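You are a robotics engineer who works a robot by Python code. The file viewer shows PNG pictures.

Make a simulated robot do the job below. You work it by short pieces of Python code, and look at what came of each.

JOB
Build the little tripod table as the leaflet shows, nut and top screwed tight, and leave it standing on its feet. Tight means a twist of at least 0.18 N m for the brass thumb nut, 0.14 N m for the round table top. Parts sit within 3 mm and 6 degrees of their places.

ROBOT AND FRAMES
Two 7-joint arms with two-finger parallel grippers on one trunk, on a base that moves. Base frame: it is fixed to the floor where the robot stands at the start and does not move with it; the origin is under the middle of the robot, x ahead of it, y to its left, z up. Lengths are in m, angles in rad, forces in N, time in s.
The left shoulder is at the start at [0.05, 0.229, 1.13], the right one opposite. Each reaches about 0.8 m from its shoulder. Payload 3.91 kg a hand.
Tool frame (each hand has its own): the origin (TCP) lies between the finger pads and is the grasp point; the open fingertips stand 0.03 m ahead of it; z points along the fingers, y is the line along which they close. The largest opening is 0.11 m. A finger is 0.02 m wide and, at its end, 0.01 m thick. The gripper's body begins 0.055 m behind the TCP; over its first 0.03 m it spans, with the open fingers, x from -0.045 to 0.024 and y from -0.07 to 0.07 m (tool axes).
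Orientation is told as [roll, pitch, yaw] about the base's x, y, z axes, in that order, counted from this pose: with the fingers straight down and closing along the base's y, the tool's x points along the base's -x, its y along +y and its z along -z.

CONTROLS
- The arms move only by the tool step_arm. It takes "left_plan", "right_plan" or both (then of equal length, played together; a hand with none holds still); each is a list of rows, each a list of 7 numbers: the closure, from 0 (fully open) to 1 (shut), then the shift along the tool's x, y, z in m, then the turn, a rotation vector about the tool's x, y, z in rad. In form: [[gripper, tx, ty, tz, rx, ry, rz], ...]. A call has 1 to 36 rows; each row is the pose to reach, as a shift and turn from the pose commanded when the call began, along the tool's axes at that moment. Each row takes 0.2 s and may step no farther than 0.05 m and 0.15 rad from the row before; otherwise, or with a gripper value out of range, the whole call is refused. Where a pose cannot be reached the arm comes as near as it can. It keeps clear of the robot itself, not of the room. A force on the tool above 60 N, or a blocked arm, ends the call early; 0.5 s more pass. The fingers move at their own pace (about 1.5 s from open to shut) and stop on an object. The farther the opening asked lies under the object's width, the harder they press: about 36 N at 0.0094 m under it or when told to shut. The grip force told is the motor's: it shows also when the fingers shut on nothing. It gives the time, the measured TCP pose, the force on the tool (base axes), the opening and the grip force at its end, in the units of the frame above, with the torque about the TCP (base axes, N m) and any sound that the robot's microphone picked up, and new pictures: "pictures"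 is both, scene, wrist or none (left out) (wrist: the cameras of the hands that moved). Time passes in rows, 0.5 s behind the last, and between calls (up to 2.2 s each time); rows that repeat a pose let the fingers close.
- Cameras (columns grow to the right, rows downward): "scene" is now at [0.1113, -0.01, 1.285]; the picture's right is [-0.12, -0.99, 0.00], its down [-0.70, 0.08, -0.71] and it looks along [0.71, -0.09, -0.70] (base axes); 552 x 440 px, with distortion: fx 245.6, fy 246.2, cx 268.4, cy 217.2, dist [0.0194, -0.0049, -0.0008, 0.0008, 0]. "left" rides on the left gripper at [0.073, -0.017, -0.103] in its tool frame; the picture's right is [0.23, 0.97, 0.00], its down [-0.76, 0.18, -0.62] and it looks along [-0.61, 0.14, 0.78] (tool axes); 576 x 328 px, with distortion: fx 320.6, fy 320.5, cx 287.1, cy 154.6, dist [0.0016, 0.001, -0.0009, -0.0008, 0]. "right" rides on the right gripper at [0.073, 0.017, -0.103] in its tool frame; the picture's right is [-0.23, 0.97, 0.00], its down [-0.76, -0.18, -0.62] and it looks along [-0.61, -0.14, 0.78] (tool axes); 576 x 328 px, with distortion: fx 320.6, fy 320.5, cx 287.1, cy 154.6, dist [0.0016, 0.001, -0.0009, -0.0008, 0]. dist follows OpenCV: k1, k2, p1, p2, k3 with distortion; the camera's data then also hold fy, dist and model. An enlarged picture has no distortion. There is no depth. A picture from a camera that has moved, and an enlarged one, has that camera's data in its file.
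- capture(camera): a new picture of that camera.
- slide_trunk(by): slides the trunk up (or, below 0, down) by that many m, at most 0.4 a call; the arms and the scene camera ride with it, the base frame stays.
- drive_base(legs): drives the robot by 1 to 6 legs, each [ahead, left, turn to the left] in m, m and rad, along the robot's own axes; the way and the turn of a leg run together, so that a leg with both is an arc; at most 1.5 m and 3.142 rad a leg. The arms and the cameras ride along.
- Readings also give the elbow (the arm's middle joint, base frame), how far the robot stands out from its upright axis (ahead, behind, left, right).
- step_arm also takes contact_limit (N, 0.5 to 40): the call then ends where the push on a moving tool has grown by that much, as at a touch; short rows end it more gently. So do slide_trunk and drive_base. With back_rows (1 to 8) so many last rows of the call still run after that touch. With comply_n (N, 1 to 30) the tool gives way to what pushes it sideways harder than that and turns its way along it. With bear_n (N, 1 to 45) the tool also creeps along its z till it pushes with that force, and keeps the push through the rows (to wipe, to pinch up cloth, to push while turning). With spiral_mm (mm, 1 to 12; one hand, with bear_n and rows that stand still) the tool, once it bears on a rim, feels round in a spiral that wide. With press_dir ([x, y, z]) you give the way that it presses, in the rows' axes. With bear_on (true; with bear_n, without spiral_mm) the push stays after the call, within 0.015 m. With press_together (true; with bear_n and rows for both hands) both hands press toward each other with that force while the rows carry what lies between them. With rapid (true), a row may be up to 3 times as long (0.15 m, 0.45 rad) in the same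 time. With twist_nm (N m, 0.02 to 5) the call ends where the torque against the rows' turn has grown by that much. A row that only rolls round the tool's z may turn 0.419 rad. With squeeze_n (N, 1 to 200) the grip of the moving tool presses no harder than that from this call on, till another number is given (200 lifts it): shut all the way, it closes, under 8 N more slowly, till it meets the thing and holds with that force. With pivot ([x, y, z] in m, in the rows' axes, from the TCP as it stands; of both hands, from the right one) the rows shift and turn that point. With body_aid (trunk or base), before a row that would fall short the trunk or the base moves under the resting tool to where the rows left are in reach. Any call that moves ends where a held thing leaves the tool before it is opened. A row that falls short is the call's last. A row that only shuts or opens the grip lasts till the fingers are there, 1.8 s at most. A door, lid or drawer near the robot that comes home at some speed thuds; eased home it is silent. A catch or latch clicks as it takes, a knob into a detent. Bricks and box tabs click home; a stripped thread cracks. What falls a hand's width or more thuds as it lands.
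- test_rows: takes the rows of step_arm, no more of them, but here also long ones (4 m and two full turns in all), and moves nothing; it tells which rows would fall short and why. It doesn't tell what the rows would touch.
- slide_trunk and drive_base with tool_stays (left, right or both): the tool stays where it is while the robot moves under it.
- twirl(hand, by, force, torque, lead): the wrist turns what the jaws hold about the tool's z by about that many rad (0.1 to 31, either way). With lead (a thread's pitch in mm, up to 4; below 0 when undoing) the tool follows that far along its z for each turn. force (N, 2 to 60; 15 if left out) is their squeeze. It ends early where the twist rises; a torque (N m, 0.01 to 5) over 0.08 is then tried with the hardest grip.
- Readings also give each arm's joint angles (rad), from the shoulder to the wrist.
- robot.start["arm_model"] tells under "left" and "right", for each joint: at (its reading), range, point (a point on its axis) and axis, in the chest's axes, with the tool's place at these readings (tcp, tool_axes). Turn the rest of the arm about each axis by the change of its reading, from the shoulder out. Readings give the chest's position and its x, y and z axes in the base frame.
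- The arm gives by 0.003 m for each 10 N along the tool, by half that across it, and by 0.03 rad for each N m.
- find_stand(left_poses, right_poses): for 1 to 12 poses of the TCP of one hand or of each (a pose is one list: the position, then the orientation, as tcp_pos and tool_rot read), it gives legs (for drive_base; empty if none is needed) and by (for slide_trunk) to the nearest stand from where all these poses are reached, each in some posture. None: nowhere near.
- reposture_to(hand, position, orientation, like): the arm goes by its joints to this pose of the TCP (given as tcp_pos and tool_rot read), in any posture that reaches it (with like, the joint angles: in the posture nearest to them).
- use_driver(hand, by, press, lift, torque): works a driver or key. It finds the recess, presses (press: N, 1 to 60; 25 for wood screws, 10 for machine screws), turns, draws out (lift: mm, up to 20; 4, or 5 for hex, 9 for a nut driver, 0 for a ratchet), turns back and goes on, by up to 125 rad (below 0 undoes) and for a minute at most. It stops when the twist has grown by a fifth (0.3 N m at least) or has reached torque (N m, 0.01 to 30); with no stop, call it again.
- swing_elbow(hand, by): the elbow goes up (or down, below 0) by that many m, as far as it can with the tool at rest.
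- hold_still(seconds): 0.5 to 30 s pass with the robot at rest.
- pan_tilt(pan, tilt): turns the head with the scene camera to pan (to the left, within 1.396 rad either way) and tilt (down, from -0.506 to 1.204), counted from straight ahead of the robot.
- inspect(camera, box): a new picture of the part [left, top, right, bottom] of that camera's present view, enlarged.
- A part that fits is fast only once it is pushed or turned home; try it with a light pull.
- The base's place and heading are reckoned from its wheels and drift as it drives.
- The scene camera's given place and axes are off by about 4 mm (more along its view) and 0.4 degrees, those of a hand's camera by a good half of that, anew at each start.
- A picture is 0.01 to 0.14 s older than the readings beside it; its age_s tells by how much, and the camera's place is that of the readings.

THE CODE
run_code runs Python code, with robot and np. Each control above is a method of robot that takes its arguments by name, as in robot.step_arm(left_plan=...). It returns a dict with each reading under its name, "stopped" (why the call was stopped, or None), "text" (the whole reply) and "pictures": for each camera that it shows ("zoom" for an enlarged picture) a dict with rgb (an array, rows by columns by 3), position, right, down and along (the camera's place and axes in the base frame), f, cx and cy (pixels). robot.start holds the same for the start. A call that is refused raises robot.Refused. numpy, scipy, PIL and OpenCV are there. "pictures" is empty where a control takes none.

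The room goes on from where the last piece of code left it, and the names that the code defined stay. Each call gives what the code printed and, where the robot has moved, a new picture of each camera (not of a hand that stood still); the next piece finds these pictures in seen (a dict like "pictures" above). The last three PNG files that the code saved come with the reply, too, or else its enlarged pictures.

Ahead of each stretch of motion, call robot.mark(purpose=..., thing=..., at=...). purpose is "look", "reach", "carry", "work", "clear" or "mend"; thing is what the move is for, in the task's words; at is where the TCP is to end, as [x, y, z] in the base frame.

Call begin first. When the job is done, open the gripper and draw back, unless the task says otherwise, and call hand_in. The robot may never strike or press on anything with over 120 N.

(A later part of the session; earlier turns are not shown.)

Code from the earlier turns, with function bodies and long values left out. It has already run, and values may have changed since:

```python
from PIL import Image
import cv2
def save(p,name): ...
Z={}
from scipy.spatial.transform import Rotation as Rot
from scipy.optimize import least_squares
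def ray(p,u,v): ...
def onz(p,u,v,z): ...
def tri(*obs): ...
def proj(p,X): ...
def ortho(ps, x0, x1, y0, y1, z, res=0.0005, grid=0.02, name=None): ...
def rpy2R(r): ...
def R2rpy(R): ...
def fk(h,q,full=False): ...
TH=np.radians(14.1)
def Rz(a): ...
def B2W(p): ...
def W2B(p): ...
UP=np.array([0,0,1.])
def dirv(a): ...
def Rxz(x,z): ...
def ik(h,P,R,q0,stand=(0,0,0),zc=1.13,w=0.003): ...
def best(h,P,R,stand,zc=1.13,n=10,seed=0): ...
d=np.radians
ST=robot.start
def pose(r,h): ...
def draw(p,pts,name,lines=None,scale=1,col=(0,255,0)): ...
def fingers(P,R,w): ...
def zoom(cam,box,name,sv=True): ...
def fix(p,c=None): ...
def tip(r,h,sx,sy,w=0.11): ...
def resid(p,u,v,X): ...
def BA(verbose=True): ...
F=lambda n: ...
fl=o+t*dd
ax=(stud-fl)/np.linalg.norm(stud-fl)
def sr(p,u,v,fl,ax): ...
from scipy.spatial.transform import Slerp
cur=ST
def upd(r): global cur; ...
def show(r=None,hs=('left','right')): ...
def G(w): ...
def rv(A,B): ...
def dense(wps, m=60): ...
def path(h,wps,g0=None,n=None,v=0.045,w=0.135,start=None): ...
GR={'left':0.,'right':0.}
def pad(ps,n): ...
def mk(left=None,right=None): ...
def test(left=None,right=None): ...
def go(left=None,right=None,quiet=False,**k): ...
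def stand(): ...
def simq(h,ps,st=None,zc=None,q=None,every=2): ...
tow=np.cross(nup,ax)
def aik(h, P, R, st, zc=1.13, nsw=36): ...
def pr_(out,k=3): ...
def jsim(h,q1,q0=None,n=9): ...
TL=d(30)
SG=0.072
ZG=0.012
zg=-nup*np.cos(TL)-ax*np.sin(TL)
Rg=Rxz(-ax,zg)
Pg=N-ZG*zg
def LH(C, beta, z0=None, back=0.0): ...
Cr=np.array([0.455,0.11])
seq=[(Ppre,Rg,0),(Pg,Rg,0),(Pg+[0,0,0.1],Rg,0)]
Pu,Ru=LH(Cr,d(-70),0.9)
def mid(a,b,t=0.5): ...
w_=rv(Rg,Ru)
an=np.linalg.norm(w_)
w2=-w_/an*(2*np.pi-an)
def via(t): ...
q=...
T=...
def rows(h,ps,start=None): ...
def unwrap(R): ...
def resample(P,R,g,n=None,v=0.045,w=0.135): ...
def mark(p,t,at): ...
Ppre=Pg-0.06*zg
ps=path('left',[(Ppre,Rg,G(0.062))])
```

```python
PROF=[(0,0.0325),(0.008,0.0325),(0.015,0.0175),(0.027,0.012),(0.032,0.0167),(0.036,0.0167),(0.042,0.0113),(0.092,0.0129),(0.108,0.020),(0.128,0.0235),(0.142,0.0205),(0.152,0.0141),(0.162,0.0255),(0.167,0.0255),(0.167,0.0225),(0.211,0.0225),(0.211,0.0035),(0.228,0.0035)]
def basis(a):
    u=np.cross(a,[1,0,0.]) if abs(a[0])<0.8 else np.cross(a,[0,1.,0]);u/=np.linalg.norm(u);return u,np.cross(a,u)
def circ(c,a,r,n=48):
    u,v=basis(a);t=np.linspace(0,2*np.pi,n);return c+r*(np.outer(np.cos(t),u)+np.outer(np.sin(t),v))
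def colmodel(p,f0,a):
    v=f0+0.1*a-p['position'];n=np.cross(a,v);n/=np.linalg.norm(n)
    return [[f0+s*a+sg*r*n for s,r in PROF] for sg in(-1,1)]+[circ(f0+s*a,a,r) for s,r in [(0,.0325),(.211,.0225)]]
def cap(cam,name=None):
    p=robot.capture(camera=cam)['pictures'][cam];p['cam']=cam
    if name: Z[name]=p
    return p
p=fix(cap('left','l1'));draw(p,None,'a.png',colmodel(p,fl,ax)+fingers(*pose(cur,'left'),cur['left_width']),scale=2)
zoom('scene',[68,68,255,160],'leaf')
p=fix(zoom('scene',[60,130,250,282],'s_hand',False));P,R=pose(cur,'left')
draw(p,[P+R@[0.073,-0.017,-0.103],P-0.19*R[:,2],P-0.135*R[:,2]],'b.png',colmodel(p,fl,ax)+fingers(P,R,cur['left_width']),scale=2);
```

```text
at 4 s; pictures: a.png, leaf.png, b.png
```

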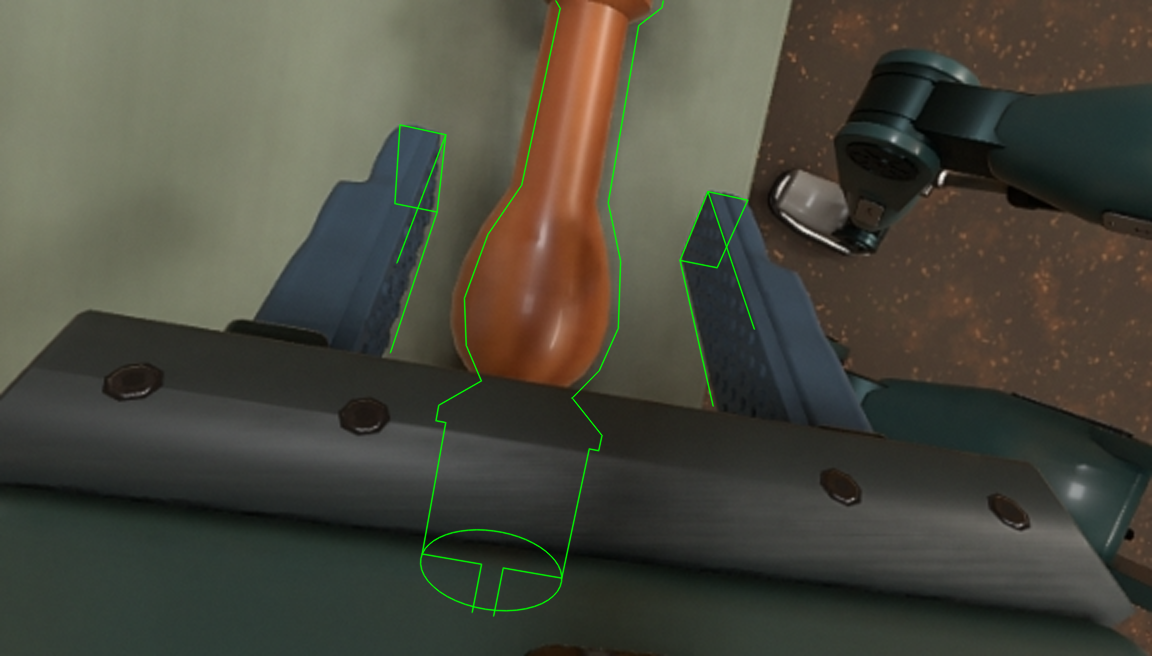

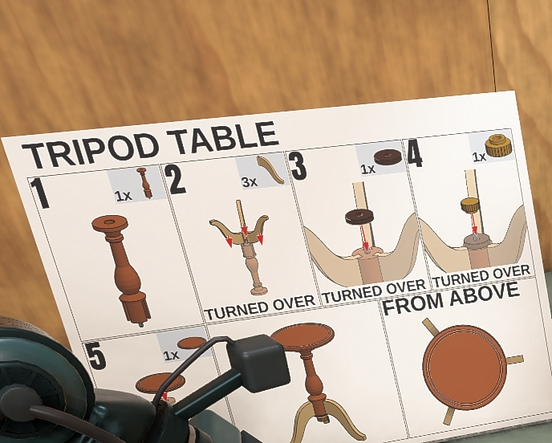

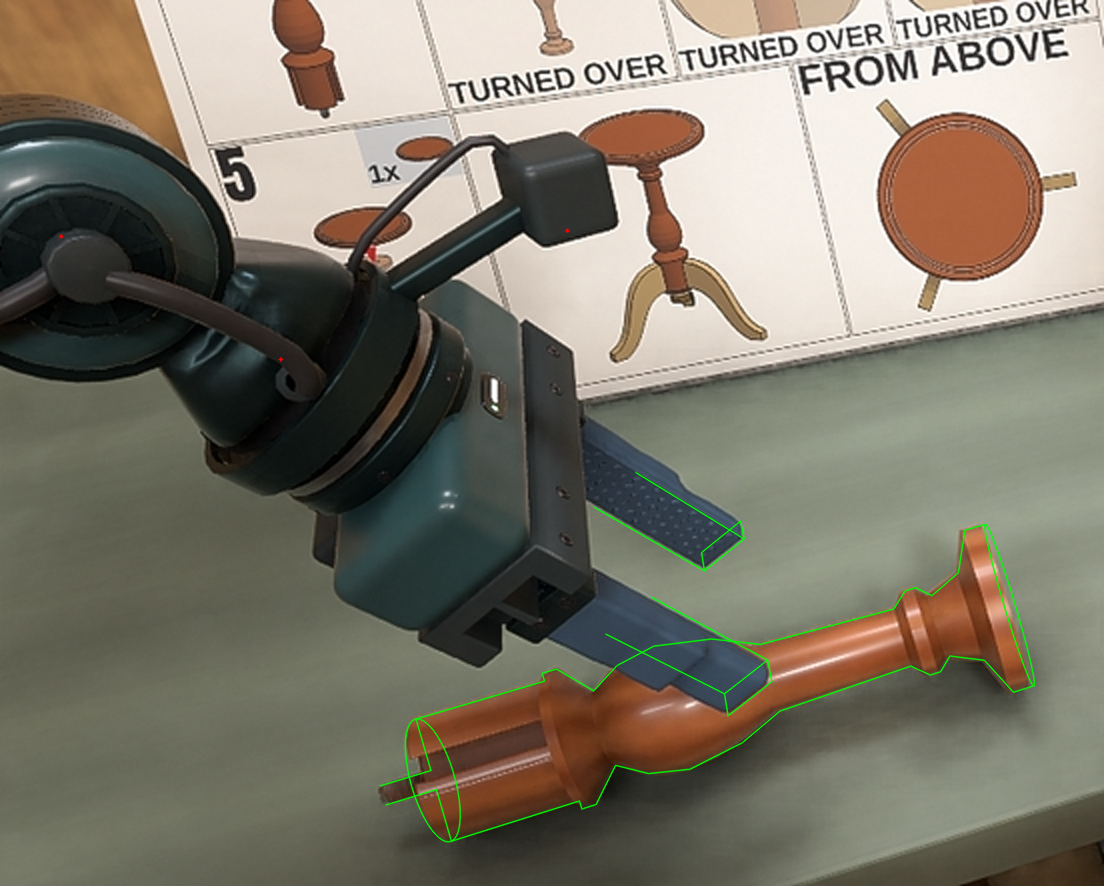

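```python
def orange_mask(rgb):
    f=rgb.astype(float);return (f[...,0]-f[...,1])/(f[...,0]+f[...,1]+20)
def edge_pts(p,f0,a,ss,thr=None):
    # silhouette points of the column at stations ss, found across the projected axis
    m=orange_mask(cv2.GaussianBlur(p['rgb'],(0,0),0.7)).astype(np.float32);out=[];h,w=m.shape
    S_,R_=np.array(PROF).T
    for s in ss:
        c=f0+s*a;n=np.cross(a,c-p['position']);n/=np.linalg.norm(n);r=np.interp(s,S_,R_);pair=[]
        for sg in(-1,1):
            rr=np.linspace(r-0.006,r+0.006,121);uv=proj(p,c+np.outer(sg*rr,n)).astype(np.float32)
            if uv.min()<1 or uv[:,0].max()>w-2 or uv[:,1].max()>h-2: break
            val=cv2.remap(m,uv[None,:,0],uv[None,:,1],cv2.INTER_LINEAR)[0]
            t=thr or (np.median(val[:15])+np.median(val[-15:]))/2
            if np.median(val[:15])-np.median(val[-15:])<0.12: break
            k=np.where(val>t)[0].max();pair.append(uv[k].astype(float))
        if len(pair)==2: out.append(pair)
    return out
zoom('left',[200,0,380,200],'l1_neck',False)
AXO=[]
for n,ss in [('l1_neck',[0.048,0.055,0.065,0.075,0.085,0.128]),('l_col',[0.05,0.06,0.07,0.08,0.128]),('l_hub',[0.175,0.19,0.205]),('s_hub',[0.175,0.19,0.205]),('s_fl',[0.048,0.055,0.065]),('r_col',[0.05,0.06])]:
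    e=edge_pts(F(n),fl,ax,ss)
    print(n,[(sr(F(n),*a,fl,ax),sr(F(n),*b,fl,ax)[1]) for a,b in e])
    AXO+= [(n,a,b) for a,b in e]
```

```text
l1_neck [((np.float64(0.0483), np.float64(-0.0142)), np.float64(0.0084)), ((np.float64(0.0553), np.float64(-0.0145)), np.float64(0.0086)), ((np.float64(0.0652), np.float64(-0.0147)), np.float64(0.0087)), ((np.float64(0.0751), np.float64(-0.015)), np.float64(0.0089)), ((np.float64(0.0851), np.float64(-0.0153)), np.float64(0.0092)), ((np.float64(0.1274), np.float64(-0.0263)), np.float64(0.0202))]
l_col [((np.float64(0.05), np.float64(-0.0113)), np.float64(0.0114)), ((np.float64(0.06), np.float64(-0.0116)), np.float64(0.0116)), ((np.float64(0.07), np.float64(-0.0119)), np.float64(0.0119)), ((np.float64(0.08), np.float64(-0.012)), np.float64(0.0122)), ((np.float64(0.1278), np.float64(-0.0234)), np.float64(0.0233))]
l_hub [((np.float64(0.1747), np.float64(-0.0226)), np.float64(0.0224)), ((np.float64(0.1897), np.float64(-0.0225)), np.float64(0.0224)), ((np.float64(0.2046), np.float64(-0.0225)), np.float64(0.0225))]
s_hub [((np.float64(0.1748), np.float64(-0.0225)), np.float64(0.0223)), ((np.float64(0.1898), np.float64(-0.0225)), np.float64(0.0224)), ((np.float64(0.2047), np.float64(-0.0225)), np.float64(0.0224))]
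s_fl [((np.float64(0.048), np.float64(-0.0116)), np.float64(0.0111)), ((np.float64(0.055), np.float64(-0.0118)), np.float64(0.0113)), ((np.float64(0.065), np.float64(-0.012)), np.float64(0.0116))]
r_col [((np.float64(0.0498), np.float64(-0.0117)), np.float64(0.011)), ((np.float64(0.0598), np.float64(-0.012)), np.float64(0.0113))]
at 4 s; pictures: 046_zoom.png
```

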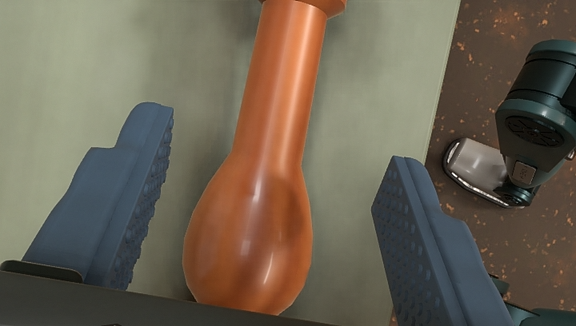

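```python
sh=-0.003*tow-0.0015*UP
fl=fl+sh;Pg=Pg+sh;ZB=0.840
mark('reach','column',Pg)
ps=path('left',[(Pg,Rg,G(0.045))],n=4)
ps+=[(Pg,Rg,1.0),(Pg,Rg,1.0)]
r=go(left=ps)
print(Pg)
```

```text
t 5.7 stopped: None
left [0.4744 0.0976 0.8815] [-0.009  0.566  1.797] F [1.2, -0.2, -0.5] T [-0.01, 0.01, 0.0] w 0.0242 g 36.4 
   q [1.477, 0.791, -1.731, 1.794, -1.468, 0.833, -0.426] el [0.2818, 0.4346, 1.1076]
left joints allow a turn about the tool's z of: [2.443, -3.491] | trunk travel left (down, up): [-0.35, 0.153] | robot x, y, heading: [-0.0037, -0.0029, -0.002] | stands out: [0.527, 0.295, 0.501, 0.531] | chest position: [0.0, 0.0005, 1.1304]
[0.4771 0.0982 0.8811]
at 6 s; pictures: scene, left
```

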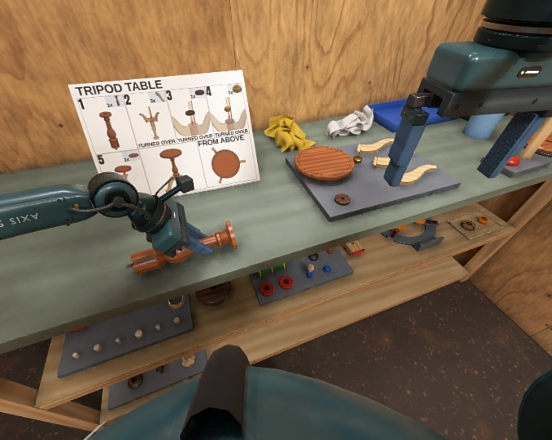

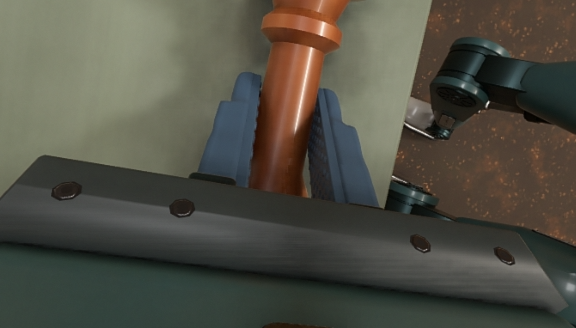

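```python
Pm,Rm=np.array([0.4683,0.1308,0.933]),rpy2R([0.004,0.562,1.803])
CMD={'left':(Ppre+Rg@Rm.T@(Pg-Pm),Rg@Rm.T@Rg),'right':pose(ST,'right')}
print(CMD['left'][0],R2rpy(CMD['left'][1]))
def rows(h,ps,start=None):
    P0,R0_=start or CMD[h];out=[];prev=np.zeros(3)
    for P,R,g in ps:
        v=rv(R0_,R);n=np.linalg.norm(v)
        if n>1e-6:
            v2=v*(1-2*np.pi/n)
            if np.linalg.norm(v2-prev)<np.linalg.norm(v-prev): v=v2
        prev=v;out.append([float(g)]+[float(x) for x in R0_.T@(P-P0)]+[float(x) for x in v])
    return out
def path(h,wps,g0=None,n=None,v=0.045,w=0.135,start=None):
    P,R=start or CMD[h]
    if g0 is None: g0=GR[h]
    return resample(*dense([(P,R,g0)]+list(wps)),n=n,v=v,w=w)
def dev(h):
    P,R=pose(cur,h);return (P-CMD[h][0])*1000,CMD[h][1]@rv(CMD[h][1],R)
def go(left=None,right=None,quiet=False,**k):
    r=upd(robot.step_arm(**mk(left,right),**k))
    odd=r['stopped'] or any(x in k for x in ('bear_n','comply_n'))
    for h,x in (('left',left),('right',right)):
        if x:
            GR[h]=x[-1][2];CMD[h]=pose(r,h) if odd else (np.array(x[-1][0]),x[-1][1])
    if not quiet:
        show(r,[h for h,x in (('left',left),('right',right)) if x])
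        for h,x in (('left',left),('right',right)):
            if x: print('dev',h,*dev(h))
    return r
def fitcol(views,f0,a,vertical=False,verbose=True):
    # lateral fit of the column axis from silhouettes; views: [(picture, stations)]
    for it in range(2):
        obs=[(p,e) for p,ss in views for e in edge_pts(p,f0,a,ss)]
        u,v=basis(a)
        def mkax(x):
            a2=a+x[2]*u+x[3]*v;a2=a2/np.linalg.norm(a2);return f0+0.1*a+x[0]*u+x[1]*v-0.1*a2,a2
        def f(x):
            f2,a2=mkax(x);r=[]
            for p,(e1,e2) in obs:
                o,d1=ray(p,*e1);_,d2=ray(p,*e2);n1=np.cross(a2,d1);n2=np.cross(a2,d2)
                r.append(((o-f2)@n1/np.linalg.norm(n1)+(o-f2)@n2/np.linalg.norm(n2))/2/0.0002)
            return np.r_[r,x[:2]/0.01,x[2:]/(1e-4 if vertical else 0.1)]
        s=least_squares(f,np.zeros(4),x_scale=0.001,loss='soft_l1');f0,a=mkax(s.x)
    if verbose: print('n',len(obs),'res',s.fun[:-4].round(1))
    return f0,a
pa=fix(zoom('left',[180,0,400,200],'l2',False));pb=fix(zoom('scene',[120,205,250,290],'s2',False))
f2,a2=fitcol([(pa,[0.048,0.052,0.056]),(pb,[0.048,0.052,0.175,0.19,0.205])],fl,ax)
print(f2-fl,a2-ax)
P,R=pose(cur,'left');print('in hand',R.T@(f2+SG*a2-P),R.T@a2)
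A=draw(pa,None,None,colmodel(pa,f2,a2));B=draw(pb,None,None,colmodel(pb,f2,a2))
Image.fromarray(A).save('a.png');Image.fromarray(B).save('b.png')
```

```text
[0.4759 0.096  0.8814] [-0.004   0.5657  1.8007]
n 8 res [ 0.1 -0.  -0.1 -0.  -0.   0.2 -0.1 -0.1]
[-0.0026 -0.0006  0.0002] [ 0.0139  0.0025 -0.0134]
in hand [-0.0006 -0.001   0.0131] [-0.8716 -0.0137 -0.4901]
at 6 s; pictures: a.png, b.png
```

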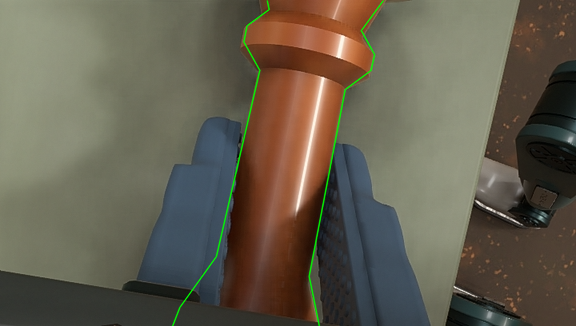

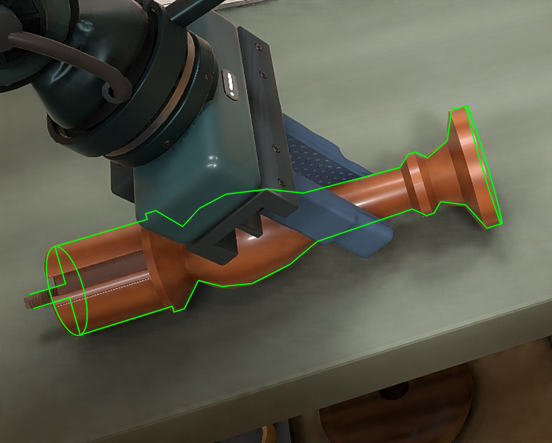

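```python
p=F('l1')
for z in (0.03,0.07,0.12): print('wheel',z,onz(p,385,100,z))
for z in (0.15,0.25,0.35): print('knee',z,onz(p,418,72,z))
lift=CMD['left'][0]+[0,0,0.08];Rc=CMD['left'][1]
Pu,Ru=LH(Cr,d(-70),ZB+0.055)
w_=rv(Rc,Ru);an=np.linalg.norm(w_)
if (Rc@w_)[2]<0: w2=-w_/an*(2*np.pi-an)
else: w2=w_
print(np.degrees(np.linalg.norm(w2)),Rc@w2)
def via(t,dz=0): return (lift+(Pu-lift)*t+[0,0,dz],Rc@Rot.from_rotvec(t*w2).as_matrix(),1)
ps=path('left',[(CMD['left'][0]+[0,0,0.04],Rc,1),via(0.08),via(.33,0.01),via(.67,0.01),(Pu,Ru,1)])
aH=np.array([-np.cos(TL),0,-np.sin(TL)]);nH=np.array([0,0,ZG])
for P,R,g in ps[::2]:
    a=R@aH;f0=P+R@nH-SG*a;print(P.round(3),'flange low',round(circ(f0,a,.0325)[:,2].min(),3),'stud',(f0+.228*a).round(3),'cam',(P+R@[0.1,-0.017,-0.115]).round(3))
test(left=ps)
```

```text
wheel 0.03 [ 0.0882 -0.1033  0.03  ]
wheel 0.07 [ 0.1036 -0.0943  0.07  ]
wheel 0.12 [ 0.1229 -0.083   0.12  ]
knee 0.15 [ 0.0785 -0.1914  0.15  ]
knee 0.25 [ 0.1232 -0.1563  0.25  ]
knee 0.35 [ 0.1679 -0.1211  0.35  ]
184.77958136712758 [-0.6711  2.2313  2.2298]
[0.476 0.096 0.903] flange low 0.864 stud [0.442 0.241 0.886] cam [0.497 0.078 1.054]
[0.474 0.097 0.959] flange low 0.919 stud [0.417 0.236 0.943] cam [0.519 0.09  1.105]
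[0.472 0.099 0.968] flange low 0.926 stud [0.389 0.224 0.957] cam [0.542 0.11  1.104]
[0.47  0.101 0.972] flange low 0.926 stud [0.365 0.209 0.973] cam [0.56  0.134 1.093]
[0.468 0.103 0.975] flange low 0.923 stud [0.347 0.19  0.99 ] cam [0.57  0.159 1.076]
[0.466 0.105 0.976] flange low 0.917 stud [0.336 0.171 1.01 ] cam [0.572 0.184 1.055]
[0.464 0.107 0.978] flange low 0.911 stud [0.332 0.151 1.033] cam [0.566 0.209 1.032]
[0.462 0.109 0.979] flange low 0.905 stud [0.335 0.133 1.055] cam [0.551 0.23  1.01 ]
[0.461 0.111 0.979] flange low 0.9 stud [0.346 0.118 1.077] cam [0.53  0.247 0.989]
[0.459 0.113 0.979] flange low 0.896 stud [0.364 0.107 1.096] cam [0.502 0.26  0.971]
[0.457 0.115 0.978] flange low 0.893 stud [0.386 0.101 1.11 ] cam [0.471 0.266 0.957]
[0.455 0.117 0.977] flange low 0.892 stud [0.412 0.1   1.12 ] cam [0.437 0.266 0.948]
[0.453 0.119 0.974] flange low 0.893 stud [0.439 0.105 1.124] cam [0.403 0.26  0.944]
[0.451 0.12  0.973] flange low 0.895 stud [0.455 0.11  1.123] cam [0.384 0.255 0.944]
27 rows: every row is in reach
at 6 s; pictures: scene
```

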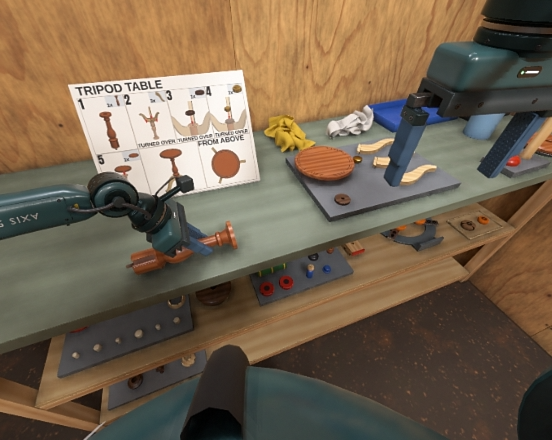

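```python
mark('carry','column',Pu)
r=go(left=ps)
tgt=B2W([0.08,-0.37,0])[:2];x,y,hd=cur['robot x, y, heading']
dl=Rz(-hd)[:2,:2]@(tgt-[0,0]);th=TH-hd
V=np.array([[np.sin(th)/th,-(1-np.cos(th))/th],[(1-np.cos(th))/th,np.sin(th)/th]])
leg=list(np.linalg.solve(V,dl))+[th];print(tgt,leg)
if not r['stopped'] and cur['left_width']>0.02:
    before=cur
    mark('carry','column',B2W([0.08+Pu[0],-0.37+Pu[1],Pu[2]]))
    r=upd(robot.drive_base(legs=[[float(v) for v in leg]]));show(r);print(r['chest axes'])
```

```text
t 11.6 stopped: None
left [0.452  0.1208 0.9739] [ 0.008 -1.046 -1.232] F [0.3, 0.2, -1.9] T [0.03, 0.03, 0.0] w 0.0242 g 36.0 
   q [1.831, 1.068, -2.107, 2.035, -0.728, 0.326, 2.15] el [0.212, 0.4935, 1.1656]
left joints allow a turn about the tool's z of: [5.585, -1.745] | trunk travel left (down, up): [-0.35, 0.153] | robot x, y, heading: [-0.0037, -0.0029, -0.002] | stands out: [0.492, 0.295, 0.563, 0.531] | chest position: [-0.0005, 0.0002, 1.1329]
dev left [0.5544 1.0344 0.9   ] [ 0.0025 -0.0034 -0.0033]
[ 0.1677 -0.3394] [np.float64(0.1254861629628452), np.float64(-0.35817662160740266), np.float64(0.24809142453120045)]
t 15.4 stopped: None
left [ 0.5743 -0.1103  0.9726] [ 0.005 -1.045 -0.982] F [-0.2, -0.3, -2.0] T [0.01, 0.0, 0.02] w 0.0242 g 35.8 
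   q [1.831, 1.068, -2.107, 2.035, -0.726, 0.326, 2.15] el [0.2506, 0.1904, 1.1619]
right [ 0.552  -0.4961  1.1421] [ 0.001 -0.001  0.246] F [0.6, 0.2, -0.7] T [-0.02, -0.01, -0.01] w 0.1099 g 0.1 
   q [-0.272, 2.269, 0.721, 2.058, -0.82, 1.532, -2.316] el [0.3968, -0.7531, 1.3289]
trunk travel left (down, up): [-0.353, 0.15] | robot x, y, heading: [0.1639, -0.342, 0.248] | stands out: [0.492, 0.295, 0.563, 0.531] | chest position: [0.1667, -0.3395, 1.1326]
[[0.9692, 0.2463, 0.0], [-0.2463, 0.9692, -0.0002], [-0.0001, 0.0002, 1.0]]
at 15 s; pictures: scene, right, left
```

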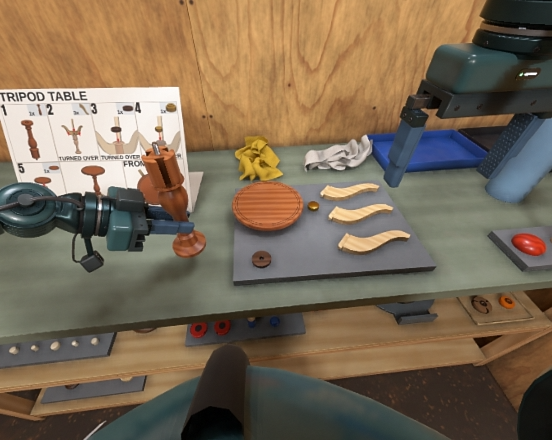

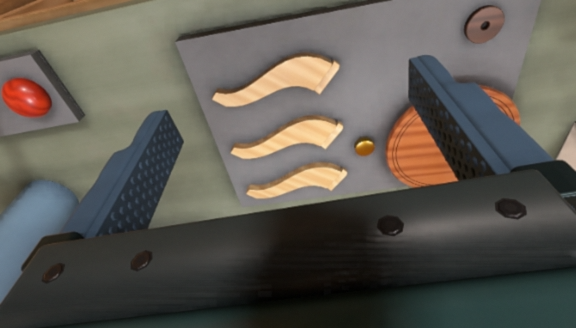

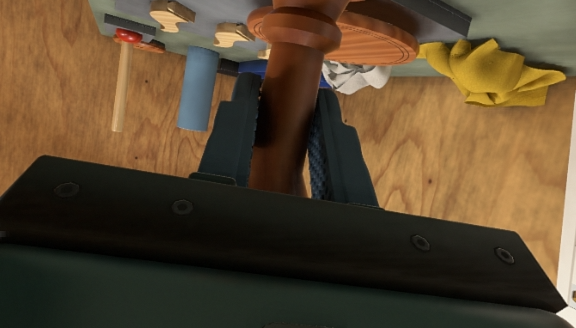

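```python
def chestT(r):
    c=np.array(r['chest position']);A=np.array(r['chest axes']);return c,Rz(np.arctan2(A[0][1],A[0][0]))
c0,A0=chestT(before);c1,A1=chestT(cur)
for h in CMD:
    P,R=CMD[h];P2=A1@A0.T@(P-c0)+c1;P2[2]=P[2];CMD[h]=(P2,A1@A0.T@R);print(h,*dev(h))
POS2=cur
cap('scene','S3');cap('right','R3');cap('left','L3')
zoom('right',[205,45,350,125],'r3_leg1')
zoom('right',[222,110,385,202],'r3_leg23')
zoom('scene',[325,212,420,270],'s3_leg1')
```

```text
left [-0.9742  2.0042 -0.4   ] [ 0.0032 -0.0008 -0.0048]
right [-1.5496  0.2515 -0.1   ] [ 0.0002 -0.001  -0.0019]
at 15 s; pictures: r3_leg1.png, r3_leg23.png, s3_leg1.png
```

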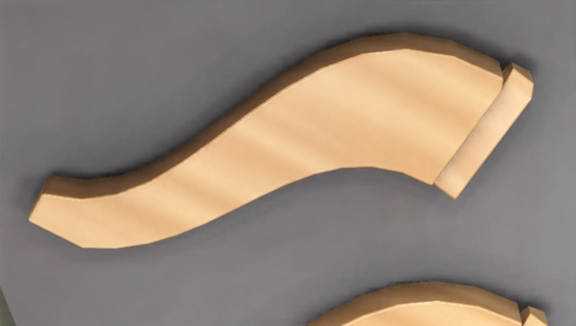

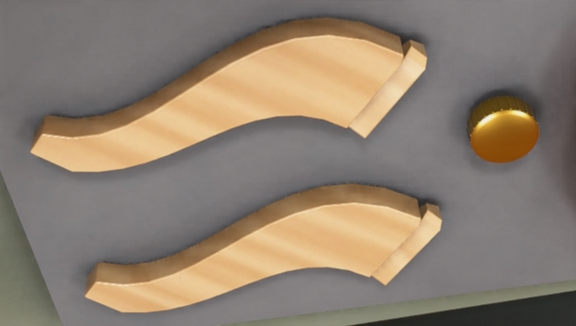

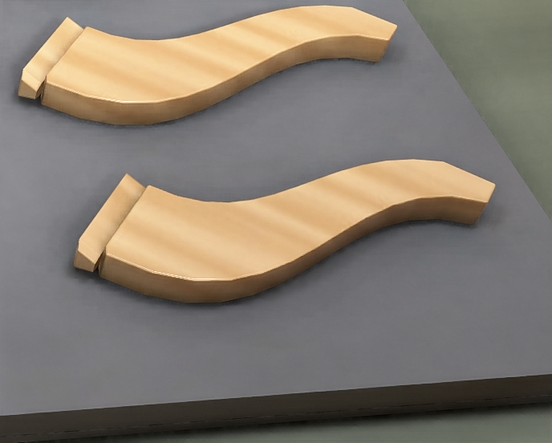

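```python
zoom('scene',[128,135,200,193],'s3_hub')
zoom('scene',[225,170,325,250],'s3_top')
zoom('left',[240,0,430,100],'l3_top')
```

```text
at 15 s; pictures: s3_hub.png, s3_top.png, l3_top.png
```

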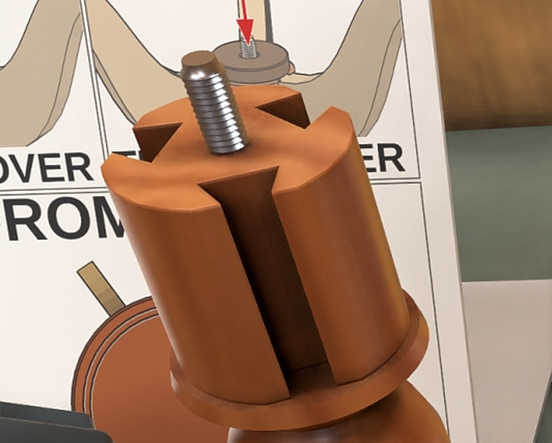

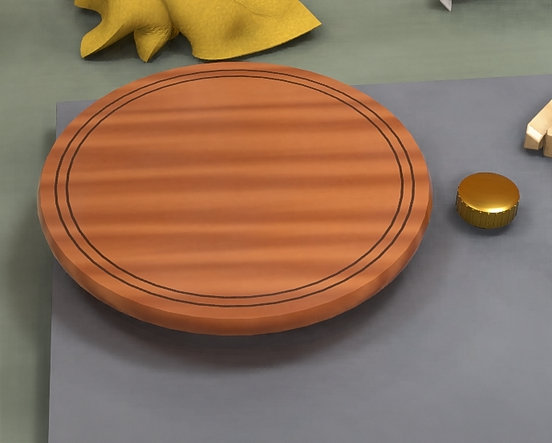

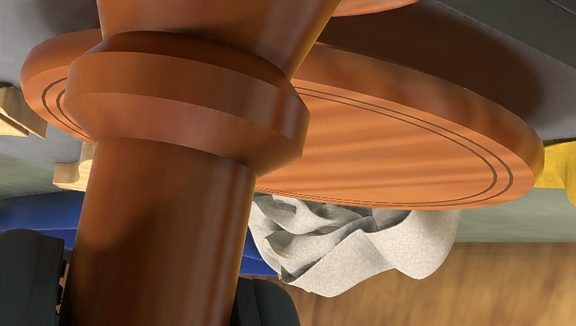

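```python
obs={'A1':[('r3_leg1',433,184),('s3_leg1',148,185)],'B1':[('r3_leg1',502,77),('s3_leg1',105,254)],'D1':[('r3_leg1',455,199),('s3_leg1',127,173)],
'E1':[('r3_leg1',28,219),('s3_leg1',495,184)],'F1':[('r3_leg1',83,247),('s3_leg1',443,162)],'Eb1':[('r3_leg1',47,178),('s3_leg1',477,225)],
'A2':[('r3_leg23',348,127),('s3_leg1',86,26)],'B2':[('r3_leg23',403,57),('s3_leg1',46,81)],'D2':[('r3_leg23',365,138),('s3_leg1',67,17)],'E2':[('r3_leg23',31,151),('s3_leg1',397,25)],
'nut':[('r3_leg23',504,136),('s3_top',488,189)]}
TP={}
for k,o in obs.items():
    X,e=tri(*[(F(n),u,v) for n,u,v in o]);TP[k]=X;print(k,X,W2B(X),e)
P,R=pose(cur,'left')
f2,a2=fitcol([(fix(zoom('left',[180,0,400,200],'l2',False)),[0.048,0.052,0.056]),(F('s3_hub'),[0.18,0.19,0.2]),(fix(zoom('scene',[130,170,225,262],'s3_col',False)),[0.004,0.048,0.052,0.128])],P+R@nH-SG*R@aH,R@aH)
print(f2,a2,W2B(f2),'in hand',R.T@(f2+SG*a2-P),R.T@a2)
draw(F('s3_col'),None,'a.png',colmodel(F('s3_col'),f2,a2));draw(F('s3_hub'),None,'b.png',colmodel(F('s3_hub'),f2,a2));
ortho([F('r3_leg1')],0.58,0.72,-0.62,-0.42,TP['A1'][2],res=0.0002,grid=0.01,name='c.png');
```

```text
A1 [ 0.6697 -0.4577  0.8735] [ 0.538  -0.6071  0.8735] [0.0005, 0.0005]
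B1 [ 0.6344 -0.4389  0.872 ] [ 0.5084 -0.5803  0.872 ] [0.0001, 0.0001]
D1 [ 0.6747 -0.4503  0.8738] [ 0.5447 -0.6011  0.8738] [0.0005, 0.0005]
E1 [ 0.6848 -0.5889  0.874 ] [ 0.5207 -0.738   0.874 ] [0.0003, 0.0003]
F1 [ 0.6949 -0.5723  0.8736] [ 0.5345 -0.7243  0.8736] [0.0006, 0.0006]
Eb1 [ 0.6767 -0.5849  0.8596] [ 0.5138 -0.7321  0.8596] [0.0011, 0.0011]
A2 [ 0.7584 -0.4416  0.8737] [ 0.6279 -0.613   0.8737] [0.0002, 0.0002]
B2 [ 0.7245 -0.4229  0.872 ] [ 0.5997 -0.5866  0.872 ] [0.0005, 0.0005]
D2 [ 0.7643 -0.4341  0.873 ] [ 0.6355 -0.6072  0.873 ] [0.0004, 0.0004]
E2 [ 0.7723 -0.5723  0.8751] [ 0.6096 -0.7432  0.8751] [0.0002, 0.0002]
nut [ 0.762  -0.3765  0.8746] [ 0.6473 -0.5508  0.8746] [0.0006, 0.0006]
n 6 res [ 0.3 -1.   0.4 -0.1  0.1  0. ]
[ 0.5792 -0.122   0.8946] [0.0355 0.0107 0.9993] [ 0.532  -0.2594  0.8946] in hand [-0.0014  0.      0.0145] [-0.8698  0.0379 -0.492 ]
at 15 s; pictures: a.png, b.png, c.png
```

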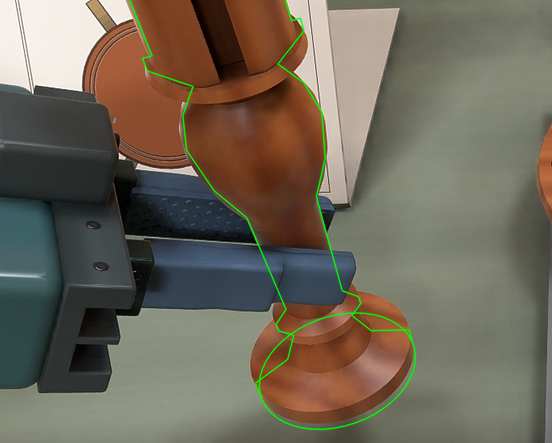

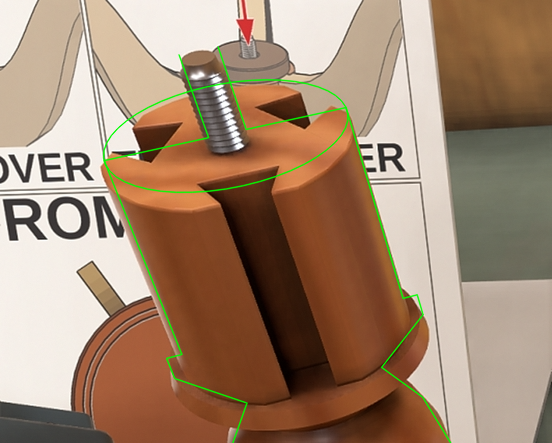

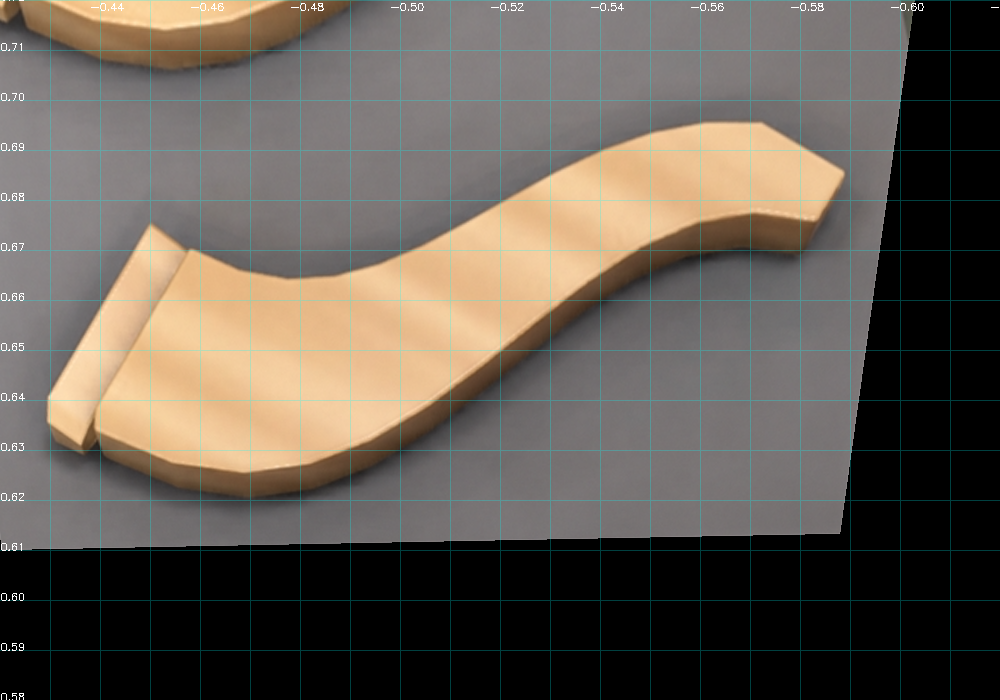

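```python
def fit_col_pts(obs,f0,a,inhand=None,extra=None):
    # obs: (picture,u,v,s,r): image point lying on the circle of radius r at station s
    u_,v_=basis(a)
    def mkax(x):
        a2=a+x[3]*u_+x[4]*v_;a2=a2/np.linalg.norm(a2);return f0+x[:3],a2
    def f(x):
        f2,a2=mkax(x);r=[]
        for p,u,v,s,rad in obs:
            c=f2+s*a2;o,dd=ray(p,u,v)
            if rad==0: r+=list(resid(p,u,v,c)/0.0003)
            else:
                cc=circ(c,a2,rad,361)-o;e=np.linalg.norm(cc-np.outer(cc@dd,dd),axis=1).min()
                X=o+dd*((c-o)@a2)/(dd@a2);r.append(e*np.sign(np.linalg.norm(X-c)-rad)/0.0003)
        if inhand is not None:
            P,R=inhand;r+=list((R.T@(f2+SG*a2-P)-[-0.0006,0,0.013])/[0.002,0.0007,0.002]);r.append((R.T@a2)[1]/0.015)
        if extra: r+=list(extra(f2,a2))
        return np.array(r)
    s=least_squares(f,np.zeros(5),x_scale=0.001,diff_step=None);print(s.fun.round(1));return mkax(s.x)
ph,pc=F('s3_hub'),F('s3_col')
ob=[(ph,199,59,0.228,0),(ph,229,146,0.211,0),(ph,102,172,.211,.0225),(ph,140,205,.211,.0225),(ph,183,212,.211,.0225),(ph,320,174,.211,.0225),(ph,355,132,.211,.0225),(ph,250,85,.211,.0225),(ph,160,101,.211,.0225),
 (pc,316,426,0,.0325),(pc,275,415,0,.0325),(pc,380,403,0,.0325),(pc,251,368,0.008,.0325),(pc,409,335,0.008,.0325)]
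P,R=pose(cur,'left')
f2,a2=fit_col_pts(ob,P+R@nH-SG*R@aH,R@aH,(P,R))
print(f2,a2,W2B(f2),'in hand',R.T@(f2+SG*a2-P),R.T@a2)
def onplane(p,u,v,c,a):
    o,dd=ray(p,u,v);return o+dd*((c-o)@a)/(dd@a)
hc=f2+0.211*a2
cs=[onplane(ph,u,v,hc,a2)-hc for u,v in [(198,184),(280,166),(220,204),(272,194),(302,94),(252,107),(310,127),(333,108),(134,127),(183,121),(151,163),(105,153)]]
for c in cs: print(c.round(4),round(np.linalg.norm(c),4),round(np.degrees(np.arctan2(c[1],c[0])),1))
print(np.linalg.norm(cs[0]-cs[1]),np.linalg.norm(cs[2]-cs[3]),np.linalg.norm((cs[0]+cs[1])/2),np.linalg.norm((cs[2]+cs[3])/2))
draw(pc,None,'a.png',colmodel(pc,f2,a2));draw(ph,None,'b.png',colmodel(ph,f2,a2));
PSI=d(24.5);GL=np.array([0.0264,-0.0129]);ZL=0.024
def leg_grasp(A,ang,ztray=0.858):
    eu=dirv(ang);er=dirv(ang-np.pi/2);P=A+GL[0]*er+GL[1]*eu;P[2]=ztray+0.032
    return P,Rxz(er*np.cos(PSI)+eu*np.sin(PSI),-UP)
P1,R1=leg_grasp(TP['A1'],d(-30.3));print(P1,R2rpy(R1))
st,zc=stand();o=aik('right',P1+[0,0,0.07],R1,st,zc,nsw=24);pr_(o,3)
```

```text
[-0.8 -0.3 -1.7  0.4  0.2  0.8  0.4  1.1  1.2  0.5  2.  -0.3  2.9  1.6  1.7 -1.3 -1.4  1.2 -1.1 -2.   0.  -0.9]
[ 0.5807 -0.1204  0.8965] [-0.0064 -0.0179  0.9998] [ 0.5339 -0.2582  0.8965] in hand [-0.0029 -0.0014  0.0131] [-0.8705 -0.0129 -0.4921]
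[-0.0138 -0.0005 -0.0001] 0.0139 -178.1
[-0.0059 -0.0128 -0.0003] 0.0141 -114.8
[-0.0197 -0.0074 -0.0003] 0.021 -159.4
[-0.0152 -0.0153 -0.0004] 0.0216 -134.8
[ 0.0199 -0.006   0.    ] 0.0208 -16.9
[0.0138 0.0015 0.0001] 0.0139 6.3
[ 0.0082 -0.0126 -0.0002] 0.015 -57.0
[ 0.0156 -0.0141 -0.0002] 0.021 -42.2
[0.0036 0.0206 0.0004] 0.0209 80.1
[0.007  0.0124 0.0003] 0.0142 60.6
[-0.0082  0.0114  0.0002] 0.014 125.6
[-0.006   0.0216  0.0003] 0.0224 105.6
0.014652618438997869 0.009083671319614453 0.011879236322634315 0.020802529053431107
[ 0.6453 -0.474   0.89  ] [0.     0.     1.4696]
   0.15 [ 1.49  0.99 -1.42  1.92 -1.58  1.67  2.86] [ 0.24 -0.48 -0.01]
   0.14 [-0.79  2.42  0.59  1.93 -1.11  1.05  2.71] [ 0.23 -0.42  0.16]
   0.0 [-0.69  2.57  0.41  1.93 -0.94  0.91  2.61] [ 0.23 -0.39  0.19]
   0.19 [ 1.26  0.94 -1.12  1.92  1.46 -1.81 -0.29] [ 0.24 -0.47 -0.05]
   0.06 [ 1.08  0.87 -0.89  1.92  1.37 -1.94 -0.32] [ 0.24 -0.46 -0.09]
   0.04 [-0.71  2.53  0.45  1.93  2.15 -0.95 -0.5 ] [ 0.23 -0.4   0.18]
at 15 s; pictures: a.png, b.png
```

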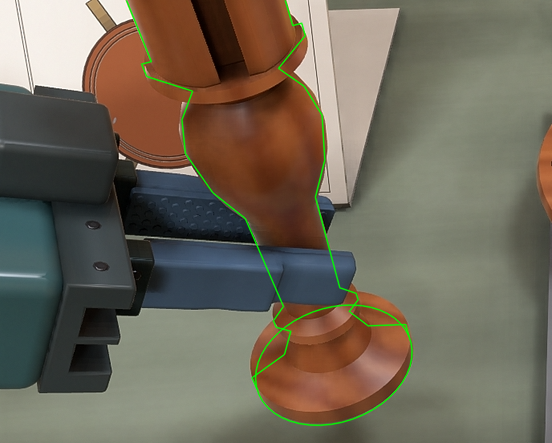

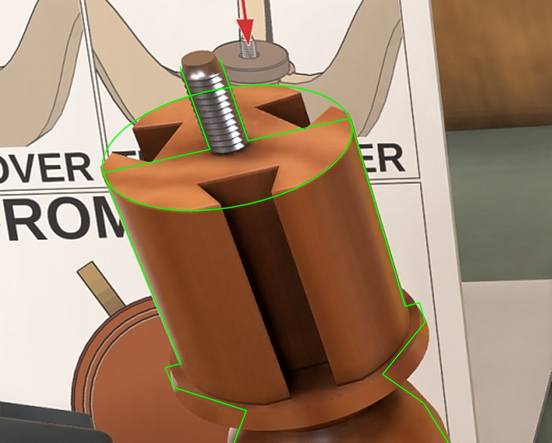

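```python
P,R=CMD['left']
R2=Rot.from_rotvec(0.6*np.cross(a2,UP)).as_matrix()@R
mark('carry','column',P-[0,0,0.056])
r=go(left=path('left',[(P-[0,0,0.047],R2,1)],n=4),quiet=True)
r=go(left=path('left',[(P-[0,0,0.064],R2,1)],n=8),contact_limit=5)
qR=np.array([1.45,0.98,-1.38,1.92,1.55,-1.68,-0.28])
jsim('right',qR)
```

```text
t 18.4 stopped: stopped in row 7 (left hand): the force on the tool changed by as much as was asked; the commanded pose now lies on the row's line, as far along as the tool got
left [ 0.5762 -0.1113  0.9168] [-0.002 -1.054 -0.974] F [0.2, 0.1, 1.0] T [0.01, 0.02, 0.01] w 0.0242 g 36.0 
   q [1.593, 1.051, -2.014, 1.97, -0.682, 0.278, 1.97] el [0.2586, 0.1876, 1.1288]
left joints allow a turn about the tool's z of: [5.411, -2.269] | trunk travel left (down, up): [-0.353, 0.15] | robot x, y, heading: [0.1641, -0.3422, 0.248] | stands out: [0.493, 0.295, 0.559, 0.531] | chest position: [0.1668, -0.3399, 1.1326] | stopped in row 7 (left hand): the force on the tool changed by as much as was asked; the commanded pose now lies on the row's line, as far along as the tool got
dev left [0. 0. 0.] [0. 0. 0.]
0.0 tcp [ 0.553 -0.497  1.143] z [-0.  0. -1.] wrist [ 0.55 -0.5   1.33] el [ 0.4  -0.75  1.33]
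0.12 tcp [ 0.571 -0.464  1.175] z [ 0.03  0.59 -0.81] wrist [ 0.56 -0.58  1.33] el [ 0.36 -0.8   1.3 ]
0.25 tcp [ 0.62  -0.467  1.241] z [ 0.25  0.91 -0.33] wrist [ 0.57 -0.64  1.3 ] el [ 0.34 -0.83  1.25]
0.38 tcp [ 0.688 -0.52   1.283] z [0.55 0.83 0.1 ] wrist [ 0.58 -0.68  1.26] el [ 0.34 -0.84  1.2 ]
0.5 tcp [ 0.756 -0.581  1.258] z [0.82 0.54 0.2 ] wrist [ 0.6  -0.68  1.22] el [ 0.36 -0.85  1.15]
0.62 tcp [ 0.8   -0.594  1.169] z [ 0.94  0.34 -0.07] wrist [ 0.62 -0.66  1.18] el [ 0.39 -0.84  1.11]
0.75 tcp [ 0.795 -0.55   1.062] z [ 0.81  0.31 -0.5 ] wrist [ 0.64 -0.61  1.16] el [ 0.43 -0.81  1.09]
0.88 tcp [ 0.732 -0.492  0.983] z [ 0.43  0.26 -0.86] wrist [ 0.65 -0.54  1.15] el [ 0.48 -0.78  1.09]
1.0 tcp [ 0.644 -0.473  0.955] z [-0.01  0.   -1.  ] wrist [ 0.65 -0.47  1.15] el [ 0.51 -0.74  1.11]
at 18 s; pictures: scene, left
```

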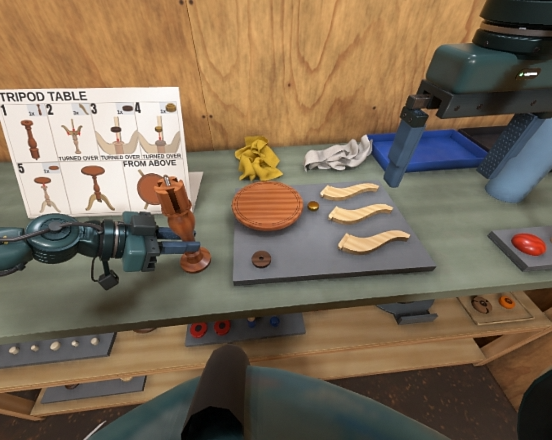

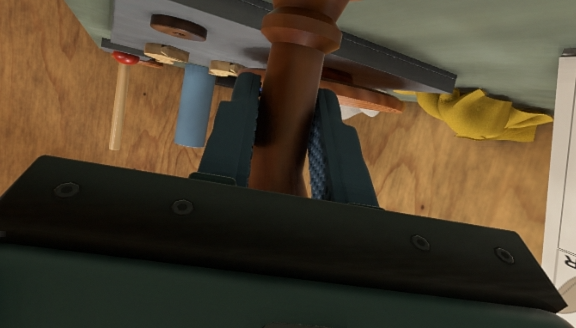

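```python
zoom('left',[300,40,420,120],'l4_top');zoom('left',[135,5,275,85],'l4_wash')
mark('reach','first leg',P1)
Ph=P1+[0,0,0.065]
try:
    r=upd(robot.reposture_to(hand='right',position=[float(x) for x in Ph],orientation=[float(x) for x in R2rpy(R1)],like=[float(x) for x in qR]));show(r)
    CMD['right']=(Ph,R1);print(*dev('right'))
except robot.Refused as e: print('refused',e)
```

```text
t 23.2 stopped: None
left [ 0.5758 -0.1114  0.9158] [-0.006 -1.051 -0.974] F [0.1, -0.2, -0.1] T [-0.01, 0.04, 0.06] w 0.0242 g 36.3 
   q [1.593, 1.052, -2.014, 1.969, -0.681, 0.281, 1.967] el [0.2593, 0.1894, 1.1281]
right [ 0.6448 -0.474   0.9561] [0.001 0.    1.472] F [0.2, 0.4, -0.2] T [0.02, -0.03, 0.0] w 0.1099 g 0.0 
   q [1.41, 0.979, -1.332, 1.927, 1.525, -1.702, -0.288] el [0.5159, -0.7414, 1.1058]
trunk travel left (down, up): [-0.353, 0.15] | robot x, y, heading: [0.1641, -0.3422, 0.248] | stands out: [0.5, 0.295, 0.559, 0.542] | chest position: [0.1669, -0.3398, 1.1329]
[-0.4561  0.0105  1.1   ] [0.0001 0.001  0.0024]
at 23 s; pictures: scene, right, l4_top.png, l4_wash.png
```

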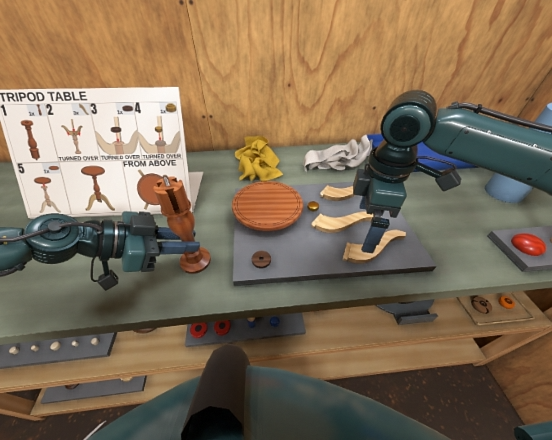

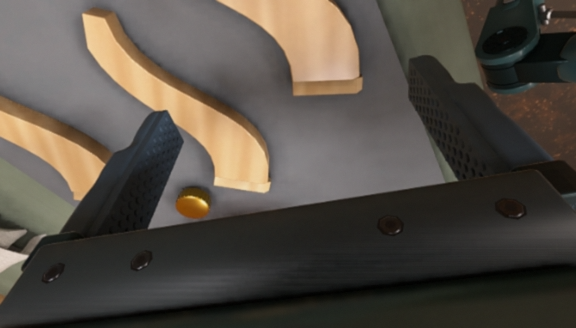

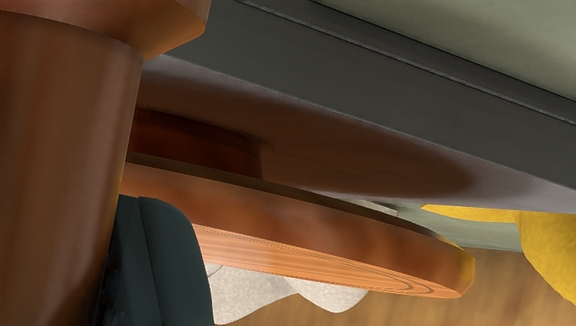

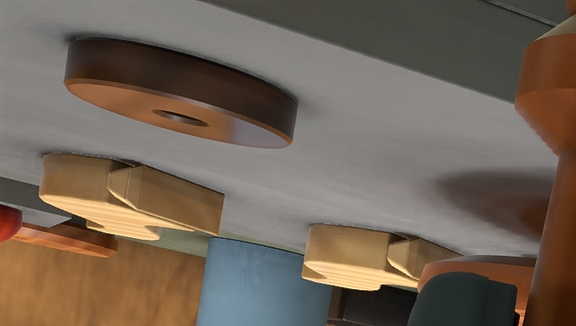

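```python
cap('right','R5');zoom('right',[265,0,385,105],'r5_root');zoom('right',[165,120,290,225],'r5_mid')
ortho([F('R5'),F('r5_root')],0.61,0.69,-0.51,-0.42,0.8732,res=0.0001,grid=0.01,name='c.png');
```

```text
at 23 s; pictures: r5_root.png, r5_mid.png, c.png
```

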